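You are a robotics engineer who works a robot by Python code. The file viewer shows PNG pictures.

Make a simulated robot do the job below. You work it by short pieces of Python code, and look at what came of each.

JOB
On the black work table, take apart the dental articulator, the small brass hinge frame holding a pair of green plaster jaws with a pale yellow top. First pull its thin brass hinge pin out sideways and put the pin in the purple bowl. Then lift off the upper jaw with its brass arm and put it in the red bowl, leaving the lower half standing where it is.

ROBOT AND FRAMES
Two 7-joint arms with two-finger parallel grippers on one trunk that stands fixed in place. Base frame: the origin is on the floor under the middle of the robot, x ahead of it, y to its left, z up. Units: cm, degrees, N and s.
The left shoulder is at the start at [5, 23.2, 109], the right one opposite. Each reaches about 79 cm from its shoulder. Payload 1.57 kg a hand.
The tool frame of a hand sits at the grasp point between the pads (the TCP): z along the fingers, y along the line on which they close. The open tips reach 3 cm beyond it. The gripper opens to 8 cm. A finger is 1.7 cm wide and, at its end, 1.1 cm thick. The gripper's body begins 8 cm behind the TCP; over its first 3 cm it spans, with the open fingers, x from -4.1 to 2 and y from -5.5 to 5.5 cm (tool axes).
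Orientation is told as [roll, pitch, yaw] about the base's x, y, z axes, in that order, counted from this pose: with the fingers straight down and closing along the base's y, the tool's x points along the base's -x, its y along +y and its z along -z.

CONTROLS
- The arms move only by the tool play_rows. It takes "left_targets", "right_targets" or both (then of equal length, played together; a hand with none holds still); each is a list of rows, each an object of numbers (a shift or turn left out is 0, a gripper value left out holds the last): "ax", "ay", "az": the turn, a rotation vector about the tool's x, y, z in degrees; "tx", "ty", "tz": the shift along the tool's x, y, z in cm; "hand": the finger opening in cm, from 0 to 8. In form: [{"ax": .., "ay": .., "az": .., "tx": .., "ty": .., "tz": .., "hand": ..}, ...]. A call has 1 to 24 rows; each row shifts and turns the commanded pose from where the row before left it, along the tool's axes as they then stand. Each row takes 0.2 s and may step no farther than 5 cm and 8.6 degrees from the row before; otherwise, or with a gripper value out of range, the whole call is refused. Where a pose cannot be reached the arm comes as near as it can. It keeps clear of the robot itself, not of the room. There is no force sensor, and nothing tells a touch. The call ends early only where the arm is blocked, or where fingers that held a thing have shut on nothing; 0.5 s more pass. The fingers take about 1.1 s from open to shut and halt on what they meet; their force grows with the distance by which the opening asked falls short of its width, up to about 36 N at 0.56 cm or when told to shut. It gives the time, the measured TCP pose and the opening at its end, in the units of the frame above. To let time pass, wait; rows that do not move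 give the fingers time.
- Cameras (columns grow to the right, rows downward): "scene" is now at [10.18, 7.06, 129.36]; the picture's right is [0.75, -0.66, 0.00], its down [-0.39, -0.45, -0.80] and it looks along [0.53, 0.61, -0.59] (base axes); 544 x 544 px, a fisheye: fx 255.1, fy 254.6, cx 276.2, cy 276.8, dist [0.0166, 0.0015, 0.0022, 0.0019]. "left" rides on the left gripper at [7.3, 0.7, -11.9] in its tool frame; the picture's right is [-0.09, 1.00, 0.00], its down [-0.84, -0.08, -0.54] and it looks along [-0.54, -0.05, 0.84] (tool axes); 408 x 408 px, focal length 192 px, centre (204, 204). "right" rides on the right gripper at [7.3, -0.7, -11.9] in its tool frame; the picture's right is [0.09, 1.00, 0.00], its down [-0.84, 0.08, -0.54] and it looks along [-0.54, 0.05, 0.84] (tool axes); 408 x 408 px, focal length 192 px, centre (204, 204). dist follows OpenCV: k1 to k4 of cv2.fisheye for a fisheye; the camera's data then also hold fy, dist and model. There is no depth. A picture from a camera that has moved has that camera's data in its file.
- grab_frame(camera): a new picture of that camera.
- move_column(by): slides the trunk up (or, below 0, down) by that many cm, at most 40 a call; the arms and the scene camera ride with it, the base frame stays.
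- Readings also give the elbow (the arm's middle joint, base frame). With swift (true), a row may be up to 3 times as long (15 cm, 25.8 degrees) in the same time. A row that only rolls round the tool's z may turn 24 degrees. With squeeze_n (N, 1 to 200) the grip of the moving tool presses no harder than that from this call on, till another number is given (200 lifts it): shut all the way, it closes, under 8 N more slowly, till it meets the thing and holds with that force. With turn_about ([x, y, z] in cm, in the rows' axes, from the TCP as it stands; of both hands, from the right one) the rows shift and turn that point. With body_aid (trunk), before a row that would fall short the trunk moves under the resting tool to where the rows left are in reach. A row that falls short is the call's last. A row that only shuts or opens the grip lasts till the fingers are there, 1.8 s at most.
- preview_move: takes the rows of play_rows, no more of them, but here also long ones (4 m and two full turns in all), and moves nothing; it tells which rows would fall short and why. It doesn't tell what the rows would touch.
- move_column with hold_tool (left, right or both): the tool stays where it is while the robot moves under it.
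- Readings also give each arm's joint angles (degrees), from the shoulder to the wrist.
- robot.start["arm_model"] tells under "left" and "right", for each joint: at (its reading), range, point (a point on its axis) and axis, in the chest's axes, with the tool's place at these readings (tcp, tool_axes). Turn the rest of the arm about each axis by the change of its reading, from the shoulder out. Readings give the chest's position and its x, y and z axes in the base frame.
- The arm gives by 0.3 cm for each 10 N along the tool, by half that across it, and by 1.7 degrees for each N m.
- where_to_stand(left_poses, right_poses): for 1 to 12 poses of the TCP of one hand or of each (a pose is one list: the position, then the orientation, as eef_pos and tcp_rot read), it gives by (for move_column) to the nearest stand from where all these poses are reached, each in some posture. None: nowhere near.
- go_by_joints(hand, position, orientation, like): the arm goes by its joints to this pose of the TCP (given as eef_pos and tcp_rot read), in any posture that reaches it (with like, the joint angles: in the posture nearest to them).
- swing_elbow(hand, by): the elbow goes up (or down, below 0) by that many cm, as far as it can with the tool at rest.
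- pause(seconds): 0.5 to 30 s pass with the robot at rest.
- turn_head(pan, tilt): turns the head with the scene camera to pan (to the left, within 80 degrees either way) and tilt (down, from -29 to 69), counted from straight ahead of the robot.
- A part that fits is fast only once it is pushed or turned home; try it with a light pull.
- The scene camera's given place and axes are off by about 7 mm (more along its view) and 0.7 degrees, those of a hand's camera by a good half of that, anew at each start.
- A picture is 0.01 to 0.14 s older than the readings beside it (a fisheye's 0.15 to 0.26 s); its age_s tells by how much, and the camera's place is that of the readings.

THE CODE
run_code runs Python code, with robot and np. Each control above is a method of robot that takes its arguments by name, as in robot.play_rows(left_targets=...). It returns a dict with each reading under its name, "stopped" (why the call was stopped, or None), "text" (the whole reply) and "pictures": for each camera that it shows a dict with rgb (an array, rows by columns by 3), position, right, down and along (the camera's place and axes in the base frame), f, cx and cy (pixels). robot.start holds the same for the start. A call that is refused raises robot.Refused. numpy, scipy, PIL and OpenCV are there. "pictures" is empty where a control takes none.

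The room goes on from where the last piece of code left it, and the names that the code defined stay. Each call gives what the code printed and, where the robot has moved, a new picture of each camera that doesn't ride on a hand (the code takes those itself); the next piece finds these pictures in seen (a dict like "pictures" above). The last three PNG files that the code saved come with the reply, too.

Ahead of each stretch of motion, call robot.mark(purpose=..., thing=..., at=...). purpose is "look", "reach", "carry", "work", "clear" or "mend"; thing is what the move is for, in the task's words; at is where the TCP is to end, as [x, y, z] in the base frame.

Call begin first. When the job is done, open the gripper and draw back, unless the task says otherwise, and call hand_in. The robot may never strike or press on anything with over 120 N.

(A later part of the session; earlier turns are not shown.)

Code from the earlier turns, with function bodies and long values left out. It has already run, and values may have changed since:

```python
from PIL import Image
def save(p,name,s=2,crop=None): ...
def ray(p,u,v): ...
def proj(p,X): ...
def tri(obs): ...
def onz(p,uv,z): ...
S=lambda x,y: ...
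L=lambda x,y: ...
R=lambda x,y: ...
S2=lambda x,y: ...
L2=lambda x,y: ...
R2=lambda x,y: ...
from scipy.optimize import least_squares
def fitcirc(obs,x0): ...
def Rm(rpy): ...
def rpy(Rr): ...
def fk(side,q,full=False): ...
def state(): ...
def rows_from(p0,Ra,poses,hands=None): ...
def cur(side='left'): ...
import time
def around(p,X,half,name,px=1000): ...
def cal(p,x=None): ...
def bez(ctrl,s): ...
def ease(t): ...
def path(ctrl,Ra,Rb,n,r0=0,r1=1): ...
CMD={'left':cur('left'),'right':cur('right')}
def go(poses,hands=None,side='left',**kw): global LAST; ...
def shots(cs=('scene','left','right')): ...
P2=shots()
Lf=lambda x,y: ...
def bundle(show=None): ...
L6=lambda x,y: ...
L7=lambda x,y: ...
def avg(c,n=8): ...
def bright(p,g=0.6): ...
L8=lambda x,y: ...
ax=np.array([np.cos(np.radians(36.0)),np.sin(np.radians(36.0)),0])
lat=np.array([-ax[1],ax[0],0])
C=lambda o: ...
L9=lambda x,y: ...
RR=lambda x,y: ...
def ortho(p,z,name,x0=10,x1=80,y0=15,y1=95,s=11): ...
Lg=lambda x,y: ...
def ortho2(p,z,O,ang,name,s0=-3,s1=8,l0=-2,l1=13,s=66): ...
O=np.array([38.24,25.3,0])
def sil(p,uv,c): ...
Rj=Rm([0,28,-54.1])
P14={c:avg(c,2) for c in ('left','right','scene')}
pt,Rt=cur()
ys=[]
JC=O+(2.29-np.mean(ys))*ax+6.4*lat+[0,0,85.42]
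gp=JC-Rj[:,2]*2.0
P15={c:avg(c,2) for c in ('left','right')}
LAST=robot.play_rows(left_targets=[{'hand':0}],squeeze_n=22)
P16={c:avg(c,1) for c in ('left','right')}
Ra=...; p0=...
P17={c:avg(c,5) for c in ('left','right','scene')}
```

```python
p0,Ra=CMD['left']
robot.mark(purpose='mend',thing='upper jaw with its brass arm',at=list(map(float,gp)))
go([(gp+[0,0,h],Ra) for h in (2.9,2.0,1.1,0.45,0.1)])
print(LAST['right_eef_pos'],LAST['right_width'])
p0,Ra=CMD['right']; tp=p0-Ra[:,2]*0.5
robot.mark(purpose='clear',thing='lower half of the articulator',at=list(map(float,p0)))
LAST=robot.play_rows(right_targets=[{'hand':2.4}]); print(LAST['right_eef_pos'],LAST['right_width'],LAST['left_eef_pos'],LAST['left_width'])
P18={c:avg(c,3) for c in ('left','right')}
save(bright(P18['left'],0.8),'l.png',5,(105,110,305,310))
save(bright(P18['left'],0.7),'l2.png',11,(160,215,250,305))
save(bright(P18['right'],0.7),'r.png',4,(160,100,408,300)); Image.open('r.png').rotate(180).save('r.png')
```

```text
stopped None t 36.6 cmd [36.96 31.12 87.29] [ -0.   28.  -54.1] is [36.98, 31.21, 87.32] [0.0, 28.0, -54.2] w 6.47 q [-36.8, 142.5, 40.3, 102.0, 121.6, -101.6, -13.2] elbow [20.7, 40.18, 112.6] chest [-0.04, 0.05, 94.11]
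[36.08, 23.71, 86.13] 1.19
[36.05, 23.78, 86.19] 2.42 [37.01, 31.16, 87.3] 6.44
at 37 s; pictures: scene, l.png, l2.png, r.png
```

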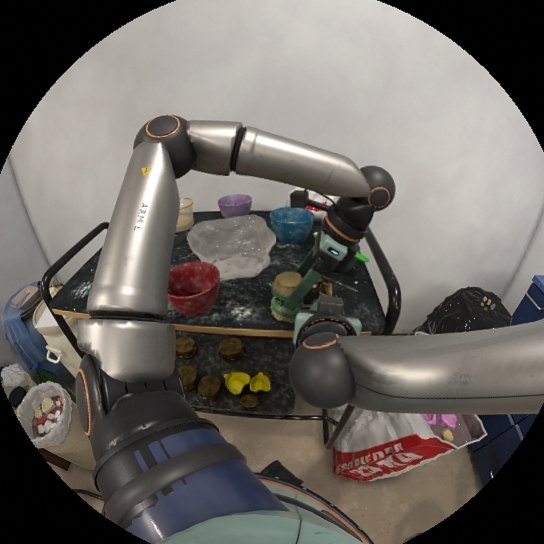

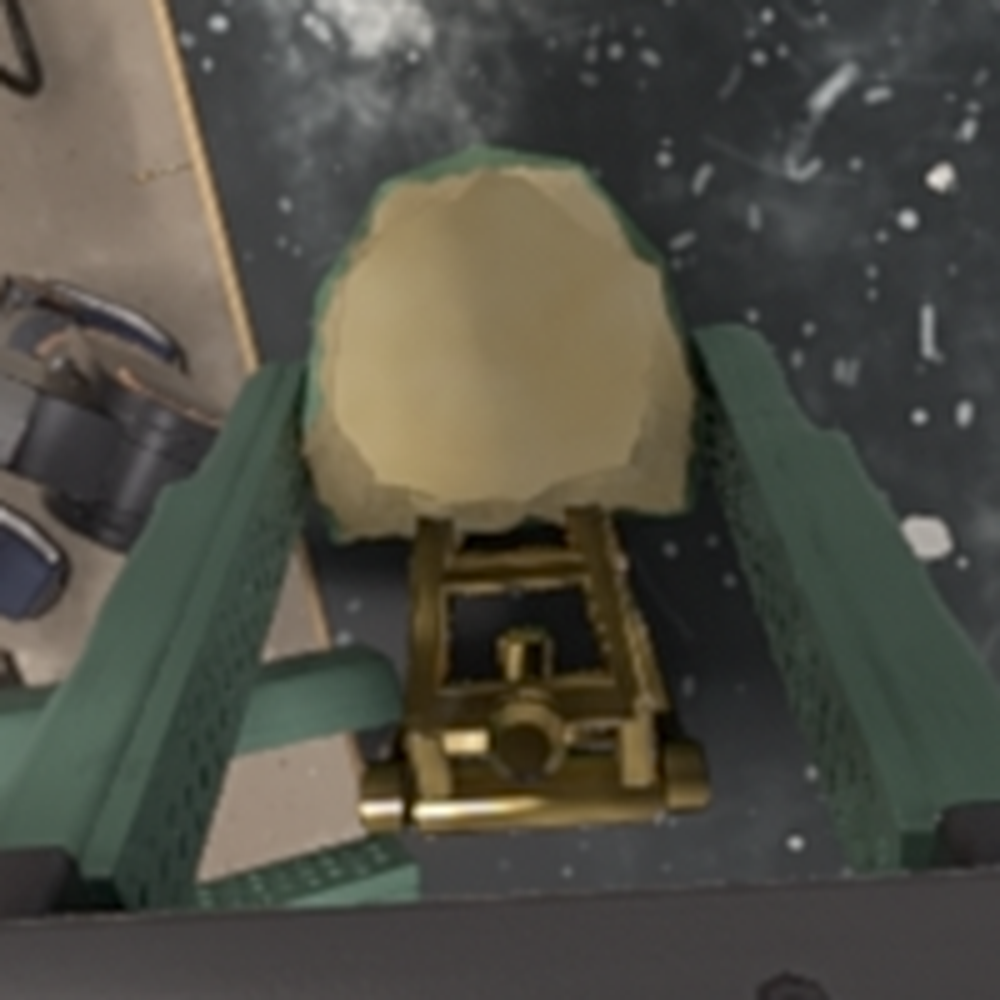

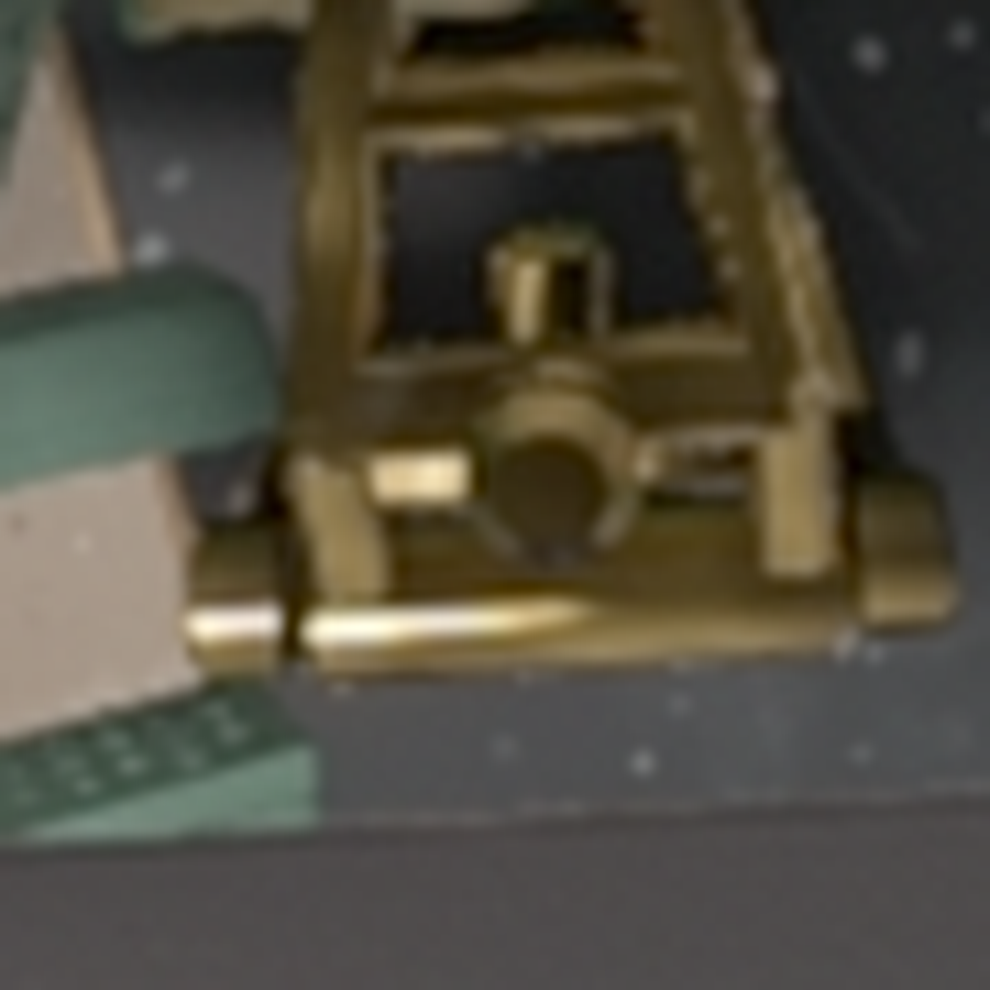

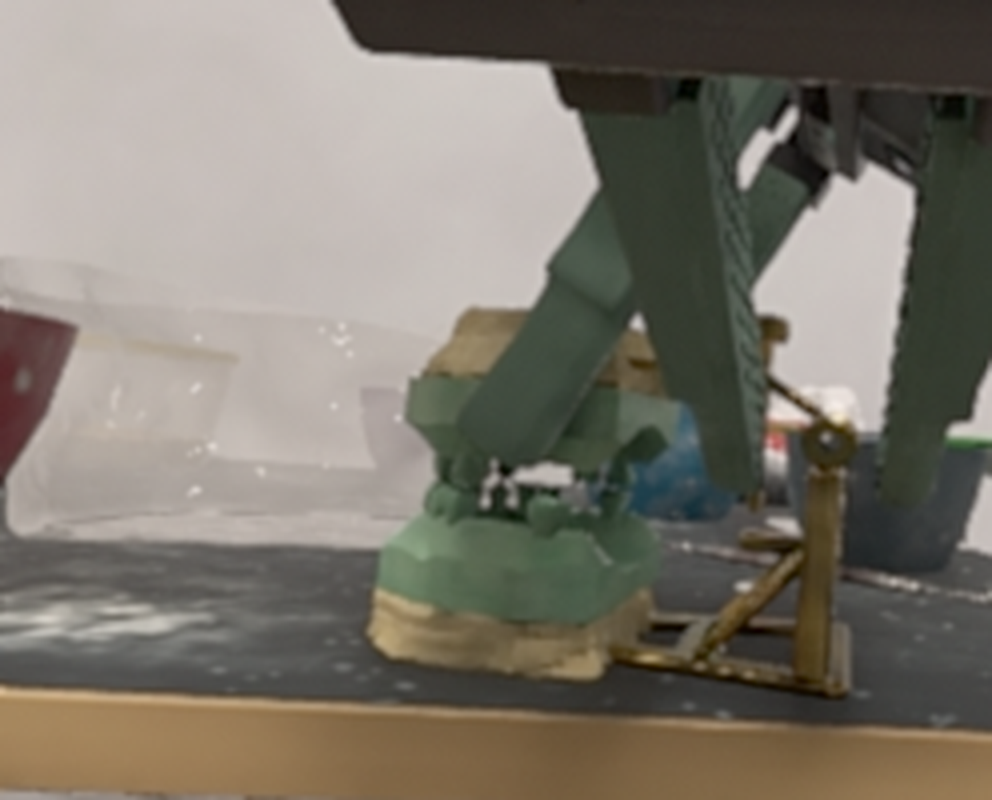

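```python
def go2(lp,rp,lh=None,rh=None,**kw):
    global LAST
    a=dict(left_targets=rows_from(*CMD['left'],lp,lh),right_targets=rows_from(*CMD['right'],rp,rh))
    pv=robot.preview_move(**a)['text']
    if 'every row' not in pv: print('NOT MOVED',pv); return False
    LAST=robot.play_rows(**a,**kw)
    CMD['left']=(np.array(lp[-1][0],float),lp[-1][1]); CMD['right']=(np.array(rp[-1][0],float),rp[-1][1])
    print(LAST['stopped'],LAST['text']); return LAST['stopped'] is None
pl,Rl=CMD['left']; pr0,Rr0=CMD['right']
rt=np.array([33.0,18.0,88.5]); n=8
rp=path([pr0,pr0-Rr0[:,2]*4.5,rt],Rr0,Rm([0,-60,46]),n,0.35,1)
lp=[(pl+[0,0,h],Rl) for h in (0,0,0,0.15,0.45,0.8,1.15,1.5)]
robot.mark(purpose='carry',thing='upper jaw with its brass arm',at=list(map(float,lp[-1][0])))
go2(lp,rp)
P19={c:avg(c,2) for c in ('left','right')}
save(bright(P19['left'],0.8),'l.png',5,(105,110,305,310))
save(bright(P19['right'],0.7),'r.png',4,(120,70,380,270)); Image.open('r.png').rotate(180).save('r.png')
```

```text
None t: 39.1
left_eef_pos: [37.05, 31.05, 88.8]
left_tcp_rot: [-0.2, 28.0, -54.2]
left_width: 6.44
left_joint angles: [-35.5, 142.8, 40.8, 100.6, 122.6, -103.5, -14.2]
left_elbow: [20.52, 39.65, 112.62]
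right_eef_pos: [32.88, 17.86, 88.4]
right_tcp_rot: [-0.1, -60.2, 46.0]
right_width: 2.42
right_joint angles: [127.1, -3.4, -101.0, 120.4, -131.8, 58.0, -74.1]
right_elbow: [28.67, -19.57, 111.27]
left joints allow a turn about the tool's z of: [160.0, -190.0]
right joints allow a turn about the tool's z of: [300.0, -90.0]
trunk travel left (down, up): [-10.8, 33.5]
chest position: [-0.02, 0.05, 94.11]
chest axes: [[1.0, 0.0, -0.0002], [0.0, 1.0, -0.0001], [0.0002, 0.0001, 1.0]]
head pan, tilt: [48.8, 36.4]
at 39 s; pictures: scene, l.png, r.png
```

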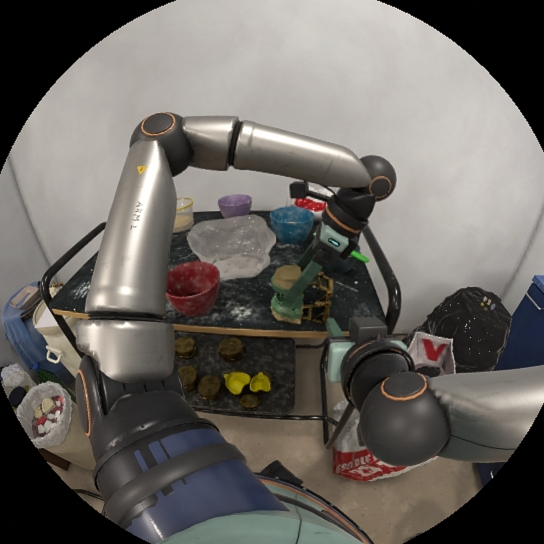

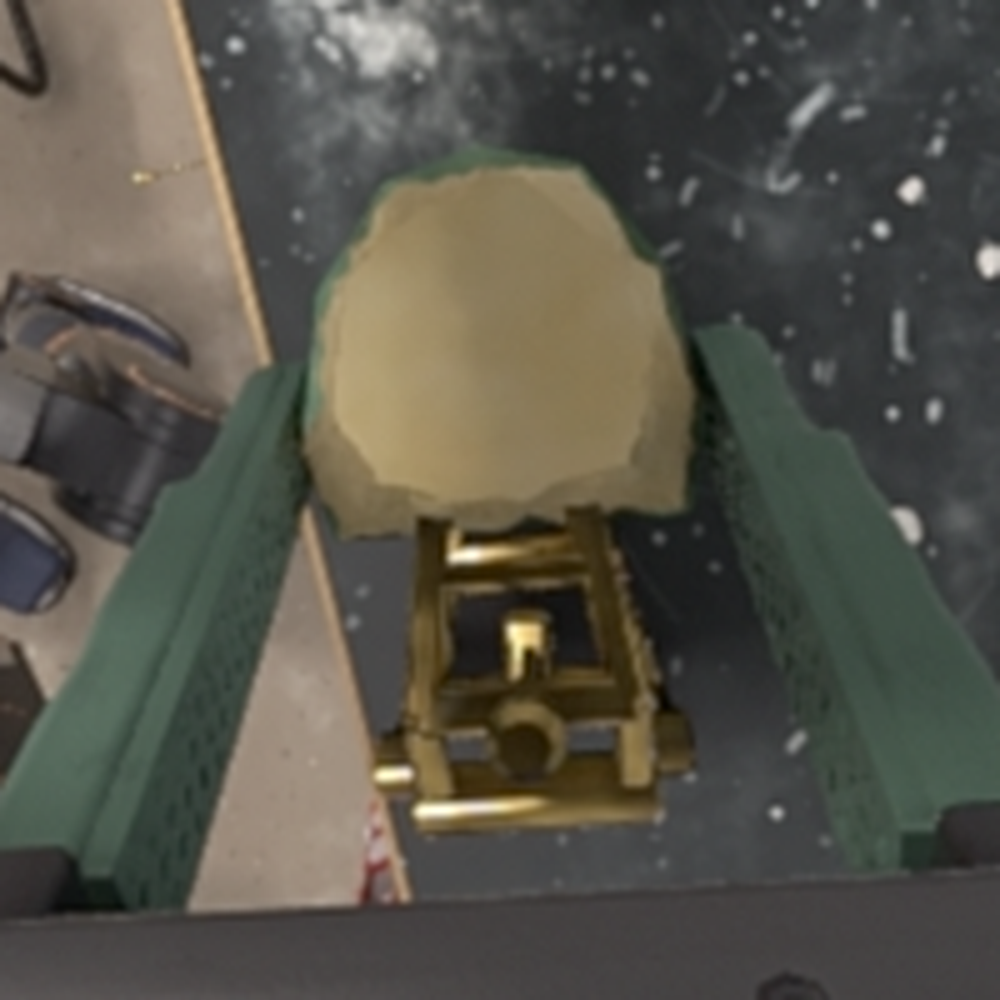

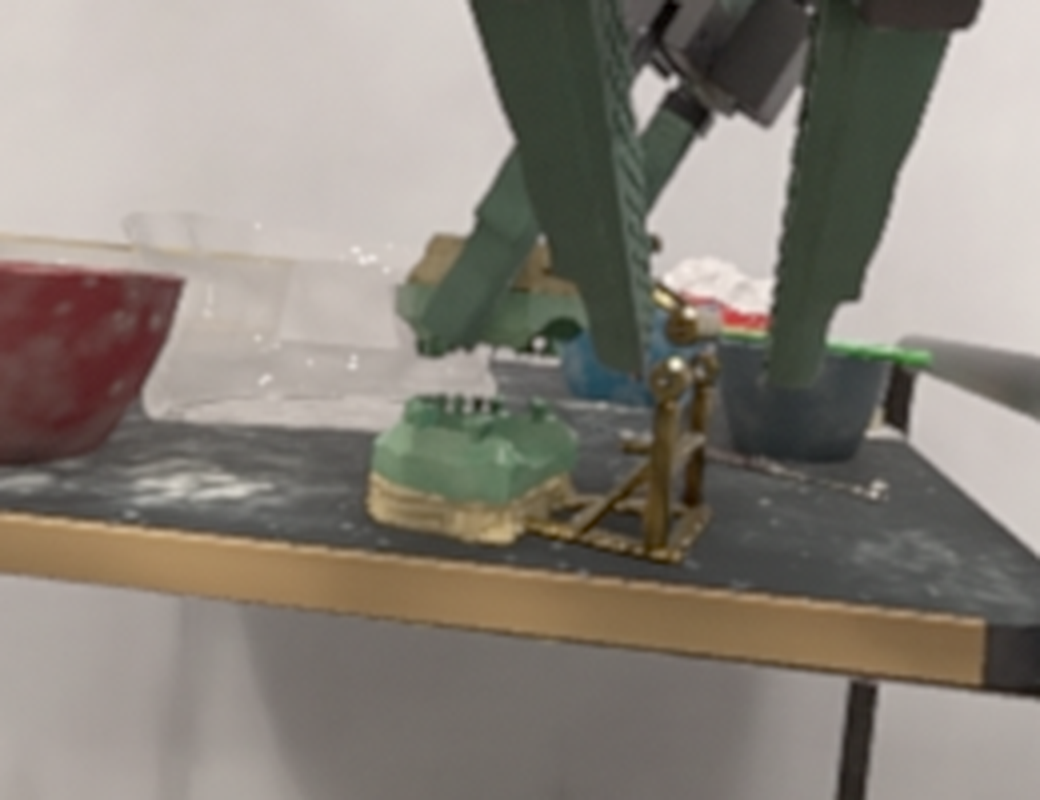

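```python
Lh=lambda x,y:(P14['left'],(x/2.5,y/2.5))
lo=[L2(*q) for q in [(453,95),(470,160),(530,203),(590,180),(624,95),(610,25),(470,25)]]+[Lh(*q) for q in [(260,10),(310,88),(400,117),(480,97),(550,15)]]
so=[S2(*q) for q in [(240,528),(275,468),(350,447),(415,468),(438,520),(405,578),(335,602),(270,580)]]
RB,res=fitcirc([C(o) for o in lo+so],[22,47,86,6]); print('red',RB,res)
pts=[]
for sg in (-1,1):
    pts+=[(-6.25+.57*np.cos(t),2.0*sg,.57*np.sin(t)) for t in np.linspace(0,6.28,12)]
    pts+=[(4.0,1.5*sg,-.4),(4.0,1.5*sg,.6),(2.4,2.8*sg,-.5),(2.4,2.8*sg,.6),(-1,2.3*sg,-2),(2.6,1.6*sg,-2.05),(3.3,1.3*sg,-1.2)]
pts+=[(-4.3,0,-1.95),(3.3,0,-2.05),(4.45,0,-.4),(4.45,0,.6),(3.7,0,-1.2),(3.4,0,2.5)]
pts=np.array(pts)
def clear(th,x,z):
    c,s_=np.cos(np.radians(th)),np.sin(np.radians(th))
    l=x+pts[:,0]*c+pts[:,2]*s_; h=z-pts[:,0]*s_+pts[:,2]*c; r=np.hypot(l,pts[:,1])
    rw=np.interp(h,[80.4,81.7,82.6,84.35,86.5],[3.6,4.6,4.95,5.35,5.75])
    cl=np.where(h>86.5,np.hypot(np.maximum(5.75-r,0),h-86.5),np.minimum(rw-r,h-80.4)); return cl.min(),pts[cl.argmin()]
for th in (15,20,25,30,35,40):
    best=None
    for z in np.arange(82,87,0.05):
        xs=[x for x in np.arange(-1.5,2,0.05) if clear(th,x,z)[0]>0]
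        if xs: best=(z,np.mean(xs));break
    print(th,np.array(best), [ (round(min(v),2),round(max(v),2)) for v in [[x for x in np.arange(-2.5,2,0.05) if clear(th,x,best[0]+0.3)[0]>0]]])
```

```text
red [22.56 46.78 86.6   6.03] 0.45679173277393126
15 [85.25  0.95] [(np.float64(-0.75), np.float64(1.0))]
20 [84.65  0.8 ] [(np.float64(-0.65), np.float64(0.85))]
25 [84.1   0.68] [(np.float64(0.3), np.float64(0.75))]
30 [83.85  0.35] [(np.float64(-0.65), np.float64(0.7))]
35 [84.   -0.05] [(np.float64(-0.85), np.float64(0.8))]
40 [84.1  -0.07] [(np.float64(-1.0), np.float64(0.9))]
at 39 s; pictures: none, as the robot has not moved
```

```python
p0,Ra=CMD['left']; Rb=Rm([0,-3,-54.1])
end=np.array([RB[0],RB[1],83.95])+0.1*lat-Rb[:,2]*2.0
hov=end+[0,0,6.8]
robot.mark(purpose='carry',thing='upper jaw with its brass arm',at=list(map(float,end)))
n=14
ps=path([p0,p0+[-1.5,2,5.5],hov+[4,-4.5,3.0],hov],Ra,Rb,n,0.08,1.0)
print(np.array([p for p,_ in ps]))
go(ps)
P20={c:avg(c,2) for c in ('left','right','scene')}
save(bright(P20['left'],0.8),'l.png',2.5)
save(bright(P20['right'],0.7),'r.png',4,(178,80,408,280)); Image.open('r.png').rotate(180).save('r.png')
```

```text
[[36.72 31.42 89.47]
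 [36.3  31.92 90.3 ]
 [35.65 32.67 91.19]
 [34.73 33.69 92.06]
 [33.55 34.96 92.85]
 [32.17 36.46 93.49]
 [30.64 38.1  93.95]
 [29.04 39.79 94.21]
 [27.49 41.46 94.27]
 [26.05 43.   94.15]
 [24.79 44.36 93.88]
 [23.76 45.48 93.51]
 [22.98 46.34 93.11]
 [22.44 46.95 92.75]]
stopped None t 42.4 cmd [22.44 46.95 92.75] [  0.   -3.  -54.1] is [22.5, 47.06, 92.73] [0.1, -2.9, -54.3] w 6.44 q [51.7, 121.1, -27.7, 112.1, 121.3, -105.1, -47.6] elbow [-4.99, 48.89, 104.27] chest [-0.02, 0.06, 94.11]
at 42 s; pictures: scene, l.png, r.png
```

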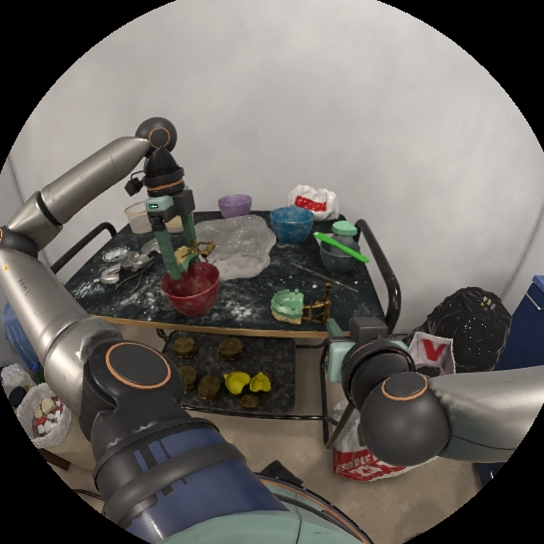

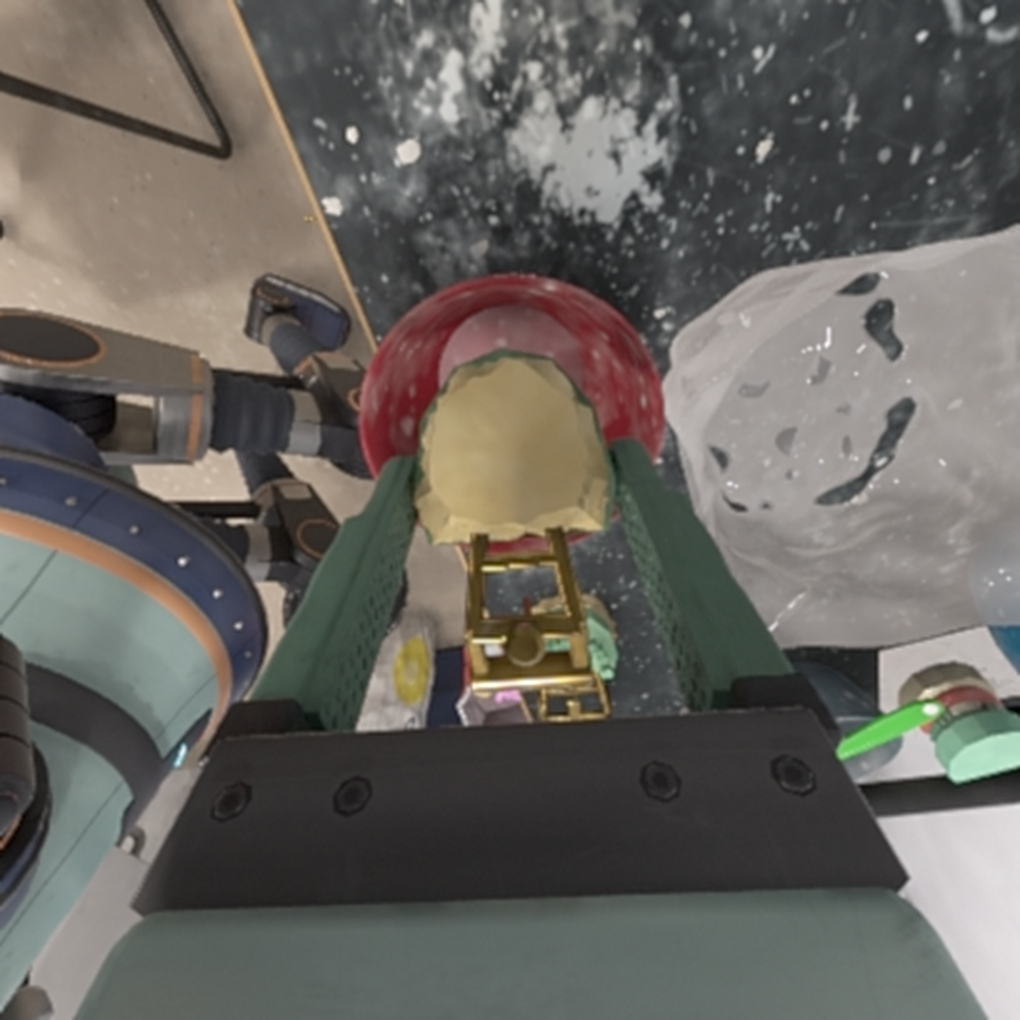

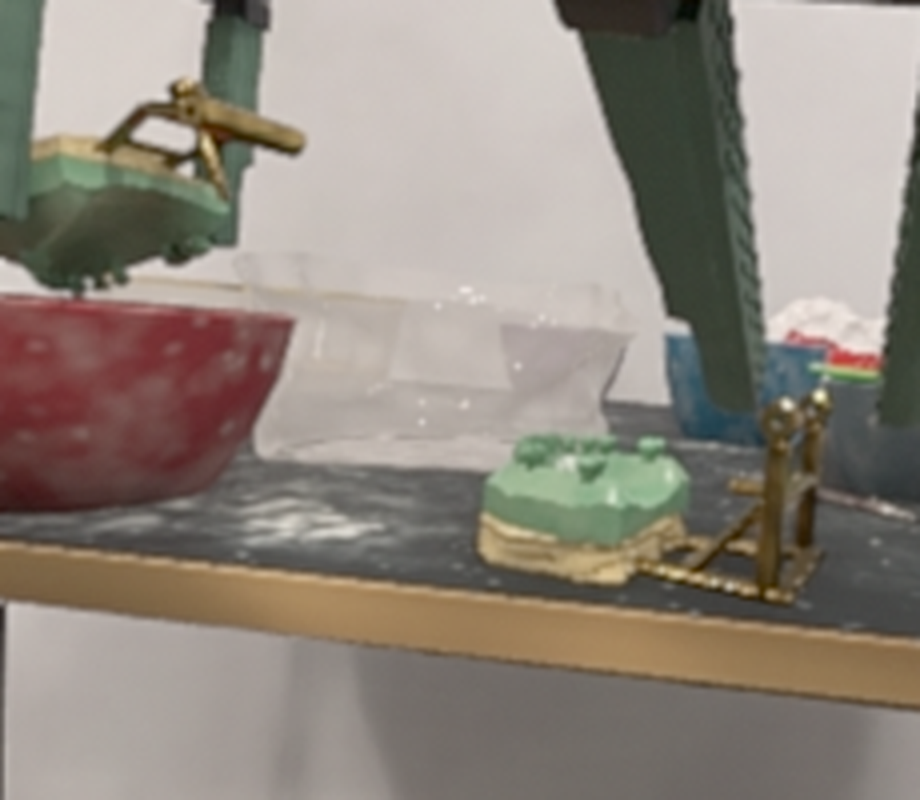

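```python
Li=lambda x,y:(P20['left'],(x/2.5,y/2.5))
rim=[Li(*q) for q in [(368,470),(359,410),(378,350),(430,297),(510,274),(590,293),(645,345),(665,410),(658,455),(515,554)]]
print(fitcirc([C(o) for o in lo+rim],[22,47,86,6]))
q=np.array([onz(*C(o),86.5)[:2] for o in rim]); r=least_squares(lambda x:np.linalg.norm(q-x[:2],axis=1)-x[2],[22,47,6]); print(r.x,r.fun)
pt,Rt=cur(); d=np.r_[r.x[:2],0]-pt; print('bowl from tcp: s',d@ax,'l',d@lat)
print([np.linalg.norm(onz(*C(Li(*q)),80.4)[:2]-r.x[:2]) for q in [(440,375),(465,322),(510,306),(560,325),(581,365)]])
bar=tri([C(Li(530,683)),(cal(P20['right']),(408-240/4,280-122/4))]); print('barrel',bar,(bar[0]-pt)@lat,(bar[0]-pt)@ax,bar[0][2]-pt[2])
o,dd=ray(cal(P20['right']),408-78/4,280-296/4); Y=o+dd*((pt+lat*1.7-o)@lat)/(dd@lat); print('lowest tooth',Y,(Y-pt)@ax,Y[2]-pt[2])
```

```text
(array([22.55, 46.69, 86.86,  5.95]), np.float64(0.20210566571677546))
[22.59 46.42  6.06] [ 0.11 -0.02 -0.06 -0.03  0.    0.02  0.01  0.02 -0.   -0.06]
bowl from tcp: s -0.30277430715512427 l -0.568229018052195
[np.float64(3.5933330806340926), np.float64(3.751718993354155), np.float64(3.7685309788361256), np.float64(3.7219964106809575), np.float64(3.6022014541936986)]
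barrel (array([25.62, 42.28, 94.01]), [array([-0.9, -1.5]), array([-0.9,  0.6])]) -5.705651569473176 -0.28269896621001017 1.2805868007891377
lowest tooth [21.63 48.53 86.98] 0.16055112655244944 -5.74762822759449
at 42 s; pictures: none, as the robot has not moved
```

```python
p0,Ra=CMD['left']
end=np.array([22.57,46.57,86.1])+0.38*lat+0.06*ax
robot.mark(purpose='carry',thing='upper jaw with its brass arm',at=list(map(float,end)))
go([(p0+(end-p0)*f,Ra) for f in (0.08,0.22,0.39,0.56,0.71,0.83,0.91,0.965,1.0)])
P21={c:avg(c,2) for c in ('left','right','scene')}
save(bright(P21['left'],0.8),'l.png',4,(80,80,330,330))
save(bright(P21['right'],0.7),'r.png',4,(178,80,408,280)); Image.open('r.png').rotate(180).save('r.png')
save(bright(P21['scene'],0.8),'s.png',8,(135,215,255,335))
```

```text
stopped None t 44.5 cmd [22.4  46.91 86.1 ] [  0.   -3.  -54.1] is [22.43, 46.86, 86.07] [0.1, -3.3, -54.2] w 6.44 q [53.8, 124.7, -42.3, 119.9, 117.6, -91.6, -49.6] elbow [-6.61, 48.22, 104.21] chest [-0.01, 0.05, 93.89]
at 44 s; pictures: scene, l.png, r.png, s.png
```

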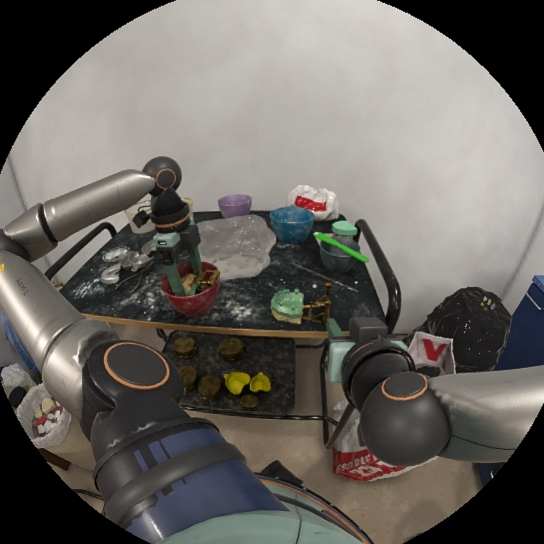

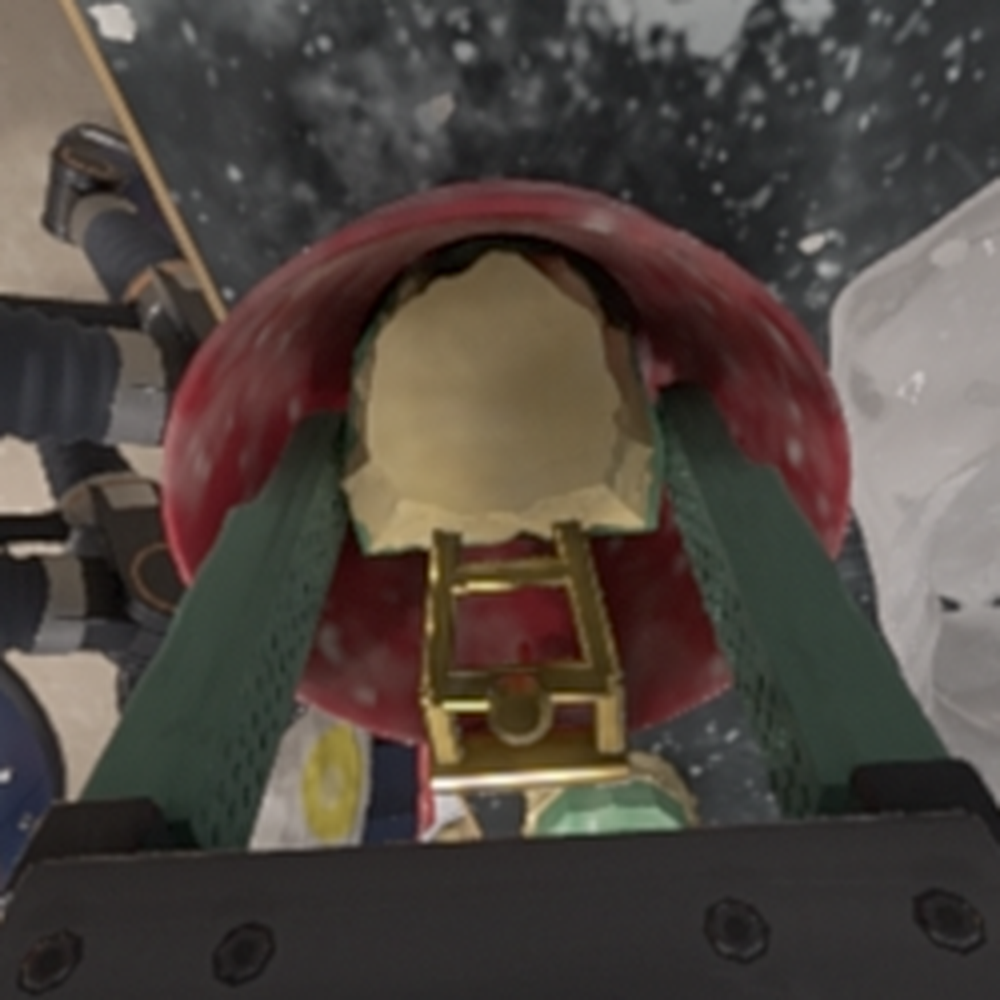

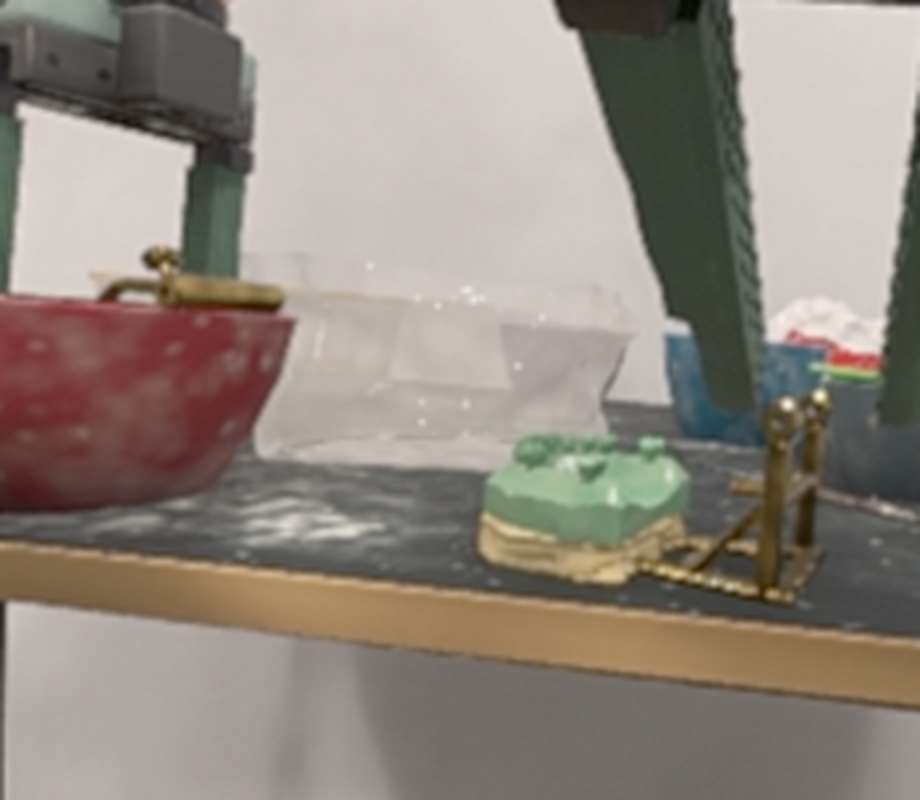

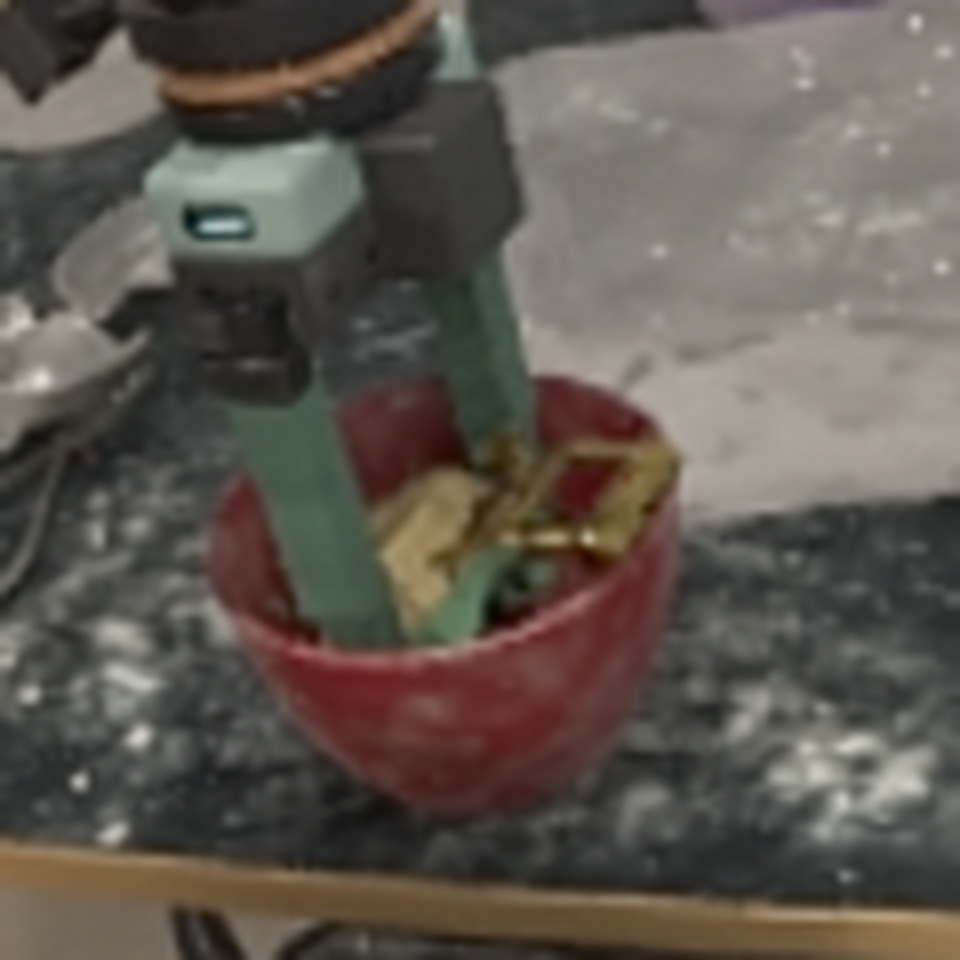

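```python
p0,Ra=CMD['left']
robot.mark(purpose='clear',thing='upper jaw with its brass arm',at=list(map(float,p0+[1.5,-1.0,12])))
LAST=robot.play_rows(left_targets=[{'hand':7.2}]); print(LAST['stopped'],LAST['left_width'],LAST['left_eef_pos'])
P22={c:avg(c,2) for c in ('left','right')}
save(bright(P22['left'],0.8),'l.png',4,(80,80,330,330))
save(bright(P22['right'],0.7),'r.png',4,(178,80,408,280)); Image.open('r.png').rotate(180).save('r.png')
```

```text
None 7.03 [22.36, 46.88, 85.97]
at 45 s; pictures: scene, l.png, r.png
```

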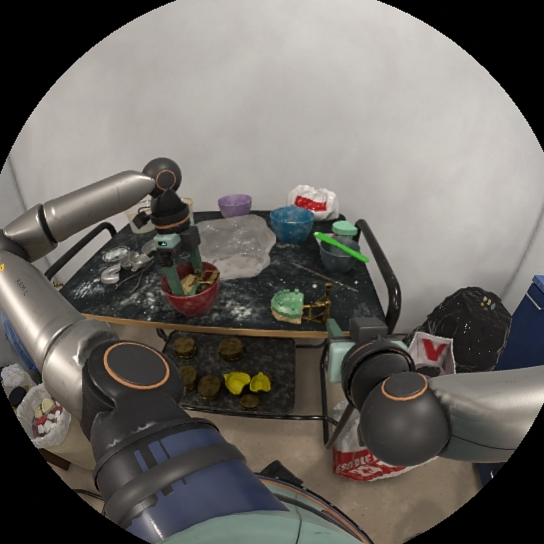

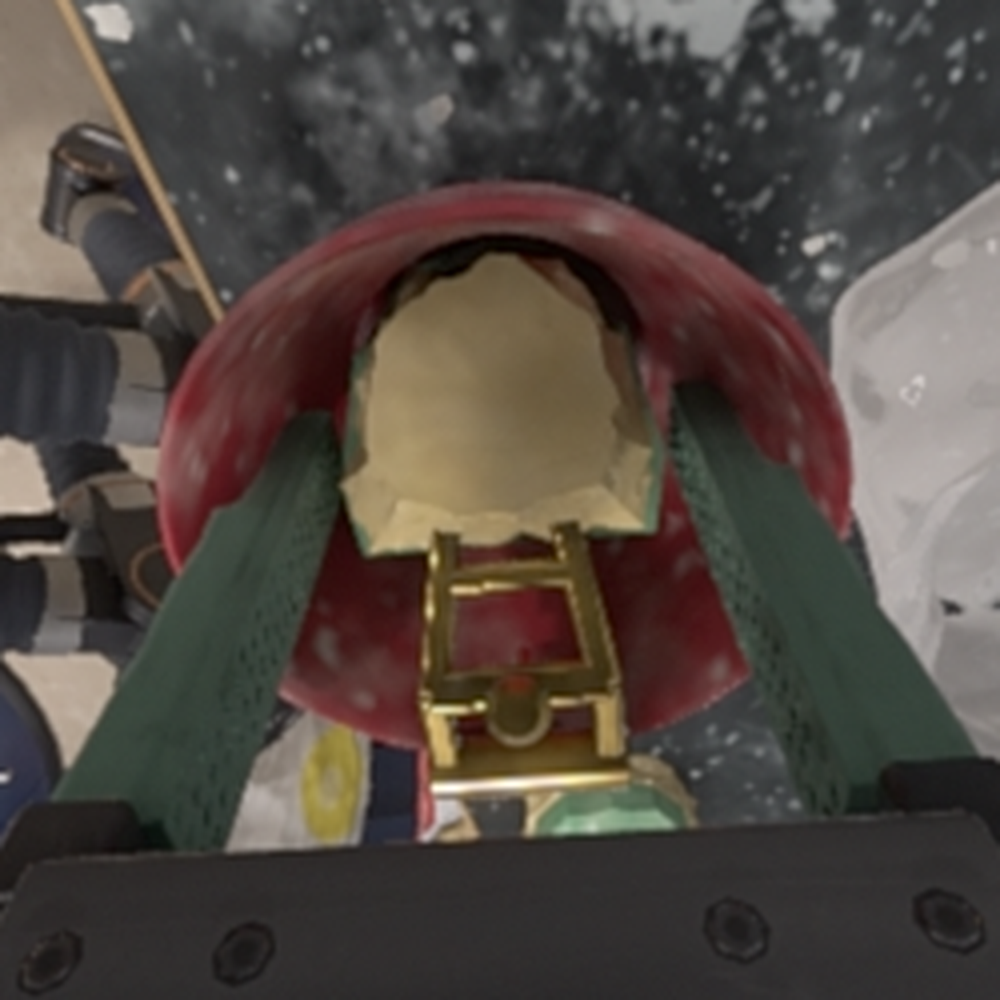

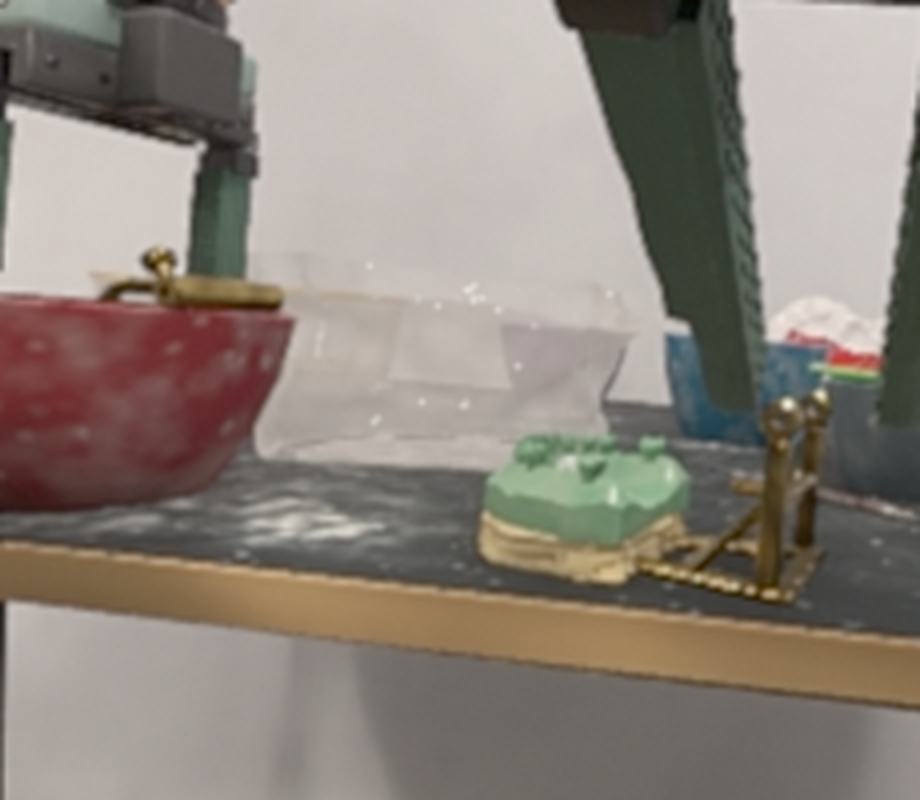

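```python
pl,Rl=CMD['left']; pr0,Rr0=CMD['right']
hs=(0.02,0.2,0.7,1.6,3.0,4.8,6.8,8.8,10.5,11.6,12.0)
lp=[(pl+[0,0,h],Rl) for h in hs]; n=len(hs)
rp=path([pr0,pr0+[0.5,-4,3.5]],Rr0,Rm([0,-55,46]),n)
robot.mark(purpose='clear',thing='upper jaw with its brass arm',at=list(map(float,lp[-1][0])))
go2(lp,rp,[6.85]*7+[8]*4,[min(8,2.4+0.8*(i+1)) for i in range(n)])
time.sleep(1.0)
P23={c:avg(c,3) for c in ('left','right','scene')}
save(bright(P23['left'],0.8),'l.png',2.5)
save(bright(P23['right'],0.7),'r.png',2.5); Image.open('r.png').rotate(180).save('r.png')
a_=Image.fromarray(P2['scene']['rgb'].astype(np.uint8)).crop((140,175,400,345)).resize((1040,680),Image.LANCZOS)
b_=Image.fromarray(P23['scene']['rgb'].astype(np.uint8)).crop((140,175,400,345)).resize((1040,680),Image.LANCZOS)
Image.fromarray(np.vstack([np.array(a_),np.array(b_)])).save('s.png')
```

```text
None t: 47.5
left_eef_pos: [22.3, 46.9, 98.01]
left_tcp_rot: [0.1, -3.3, -54.2]
left_width: 8.03
left_joint angles: [39.3, 130.1, -17.4, 103.9, 130.4, -105.2, -53.7]
left_elbow: [-5.38, 45.95, 109.39]
right_eef_pos: [33.36, 13.99, 91.83]
right_tcp_rot: [0.1, -55.4, 45.7]
right_width: 8.01
right_joint angles: [132.4, 6.6, -97.8, 122.6, -115.9, 53.1, -86.5]
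right_elbow: [26.88, -24.66, 113.45]
left joints allow a turn about the tool's z of: [120.0, -240.0]
right joints allow a turn about the tool's z of: [320.0, -110.0]
trunk travel left (down, up): [-10.8, 33.5]
chest position: [-0.05, -0.04, 93.85]
chest axes: [[1.0, 0.0, 0.0], [0.0, 1.0, 0.0001], [0.0, -0.0001, 1.0]]
head pan, tilt: [48.8, 36.4]
at 48 s; pictures: scene, l.png, r.png, s.png
```

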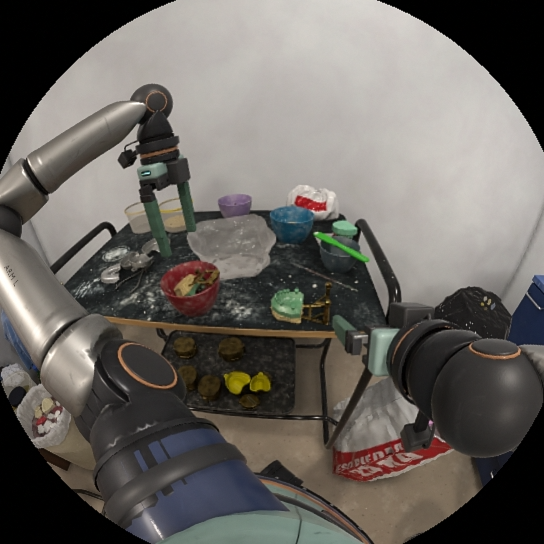

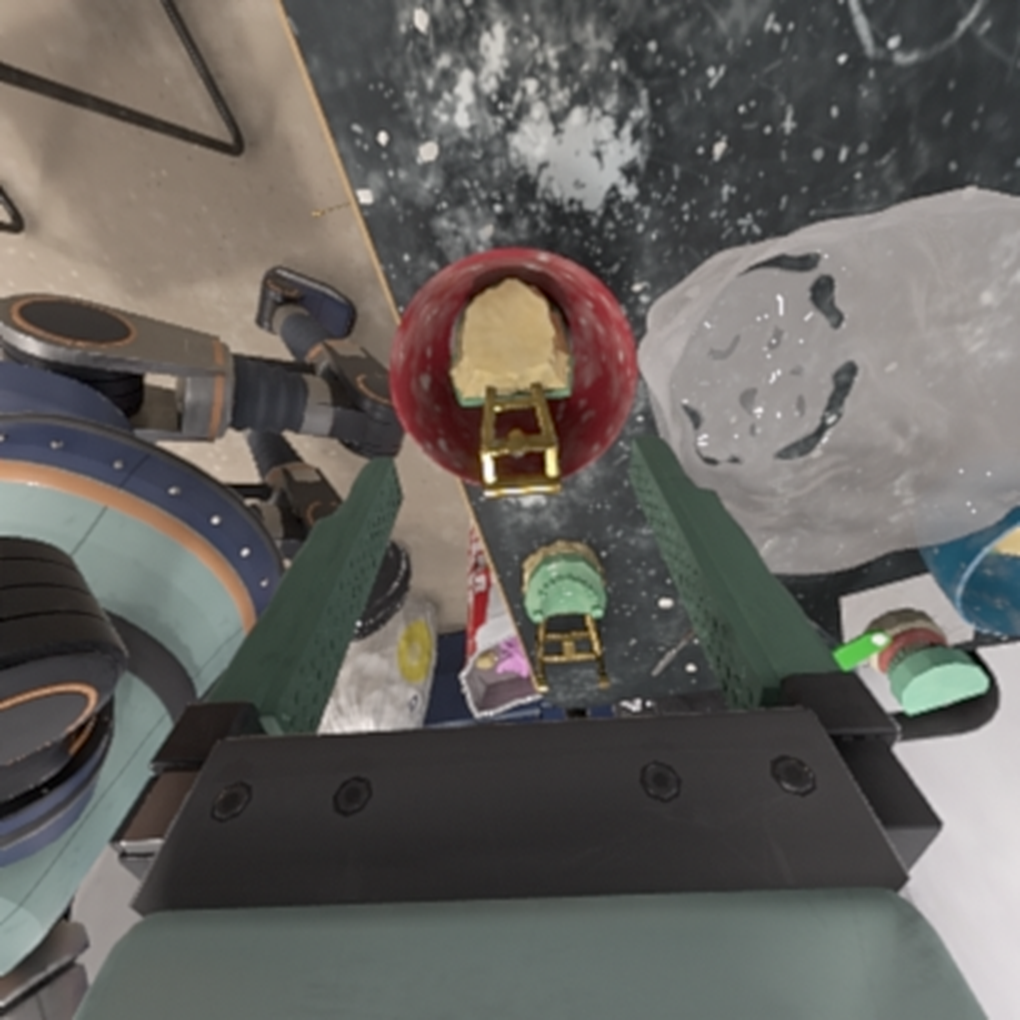

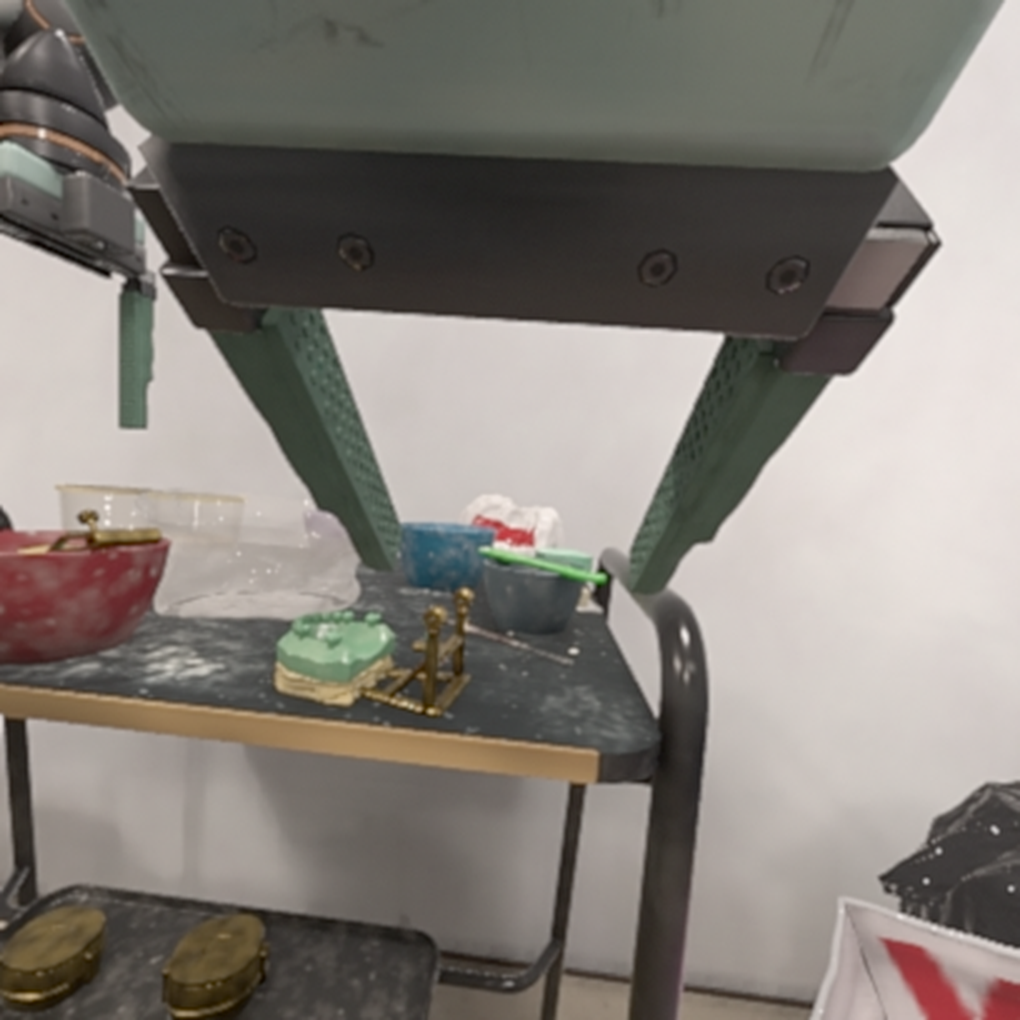

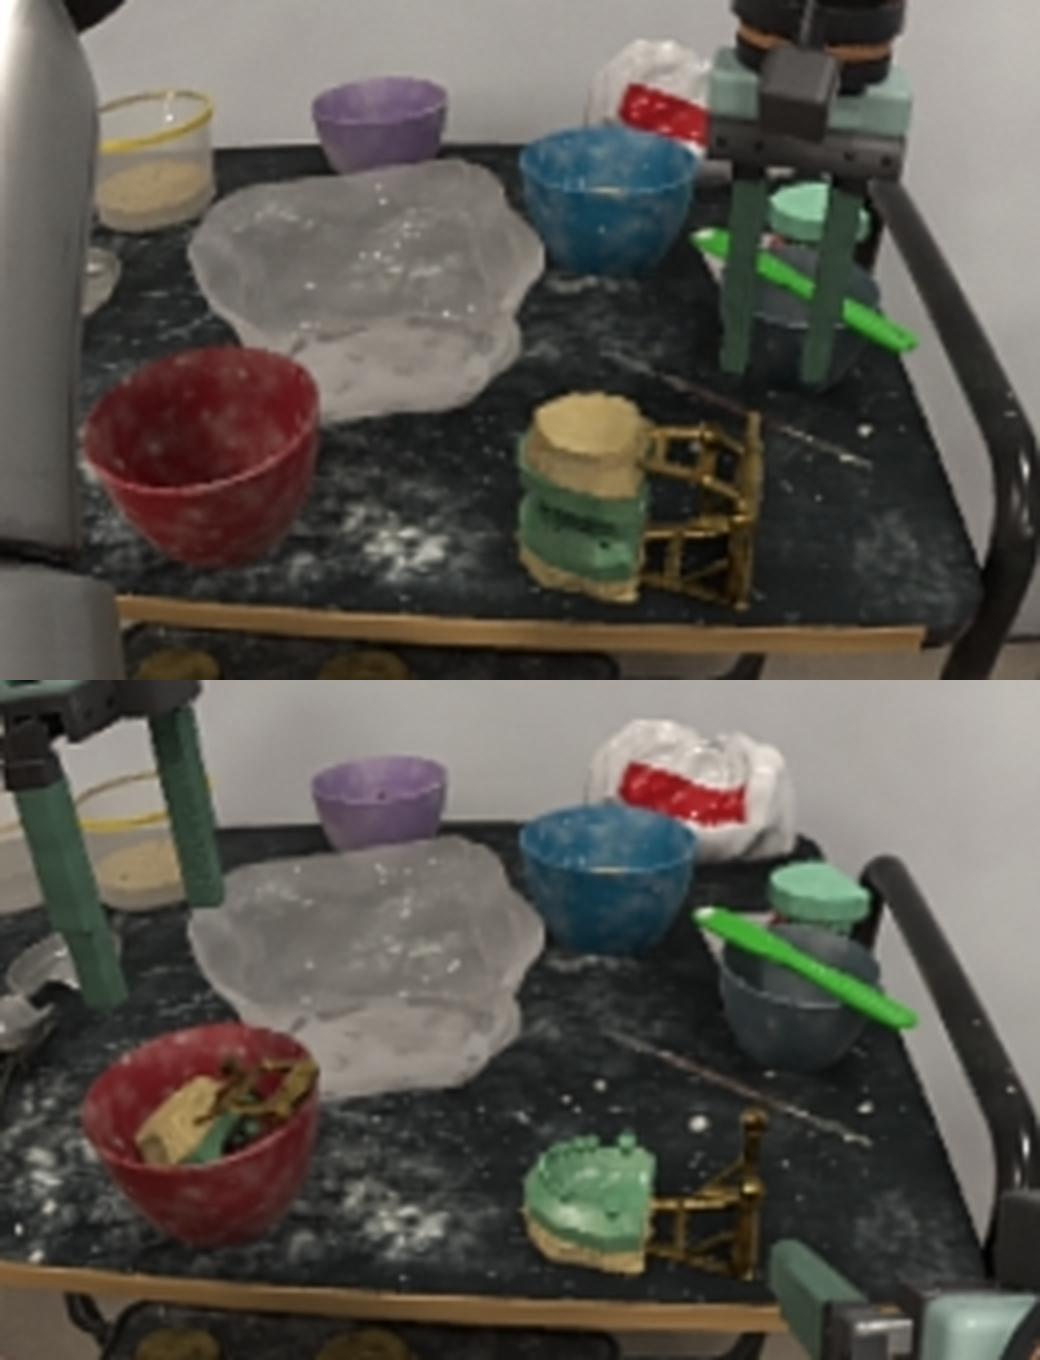

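Request:
hand_in()

```text
Handed in.
```

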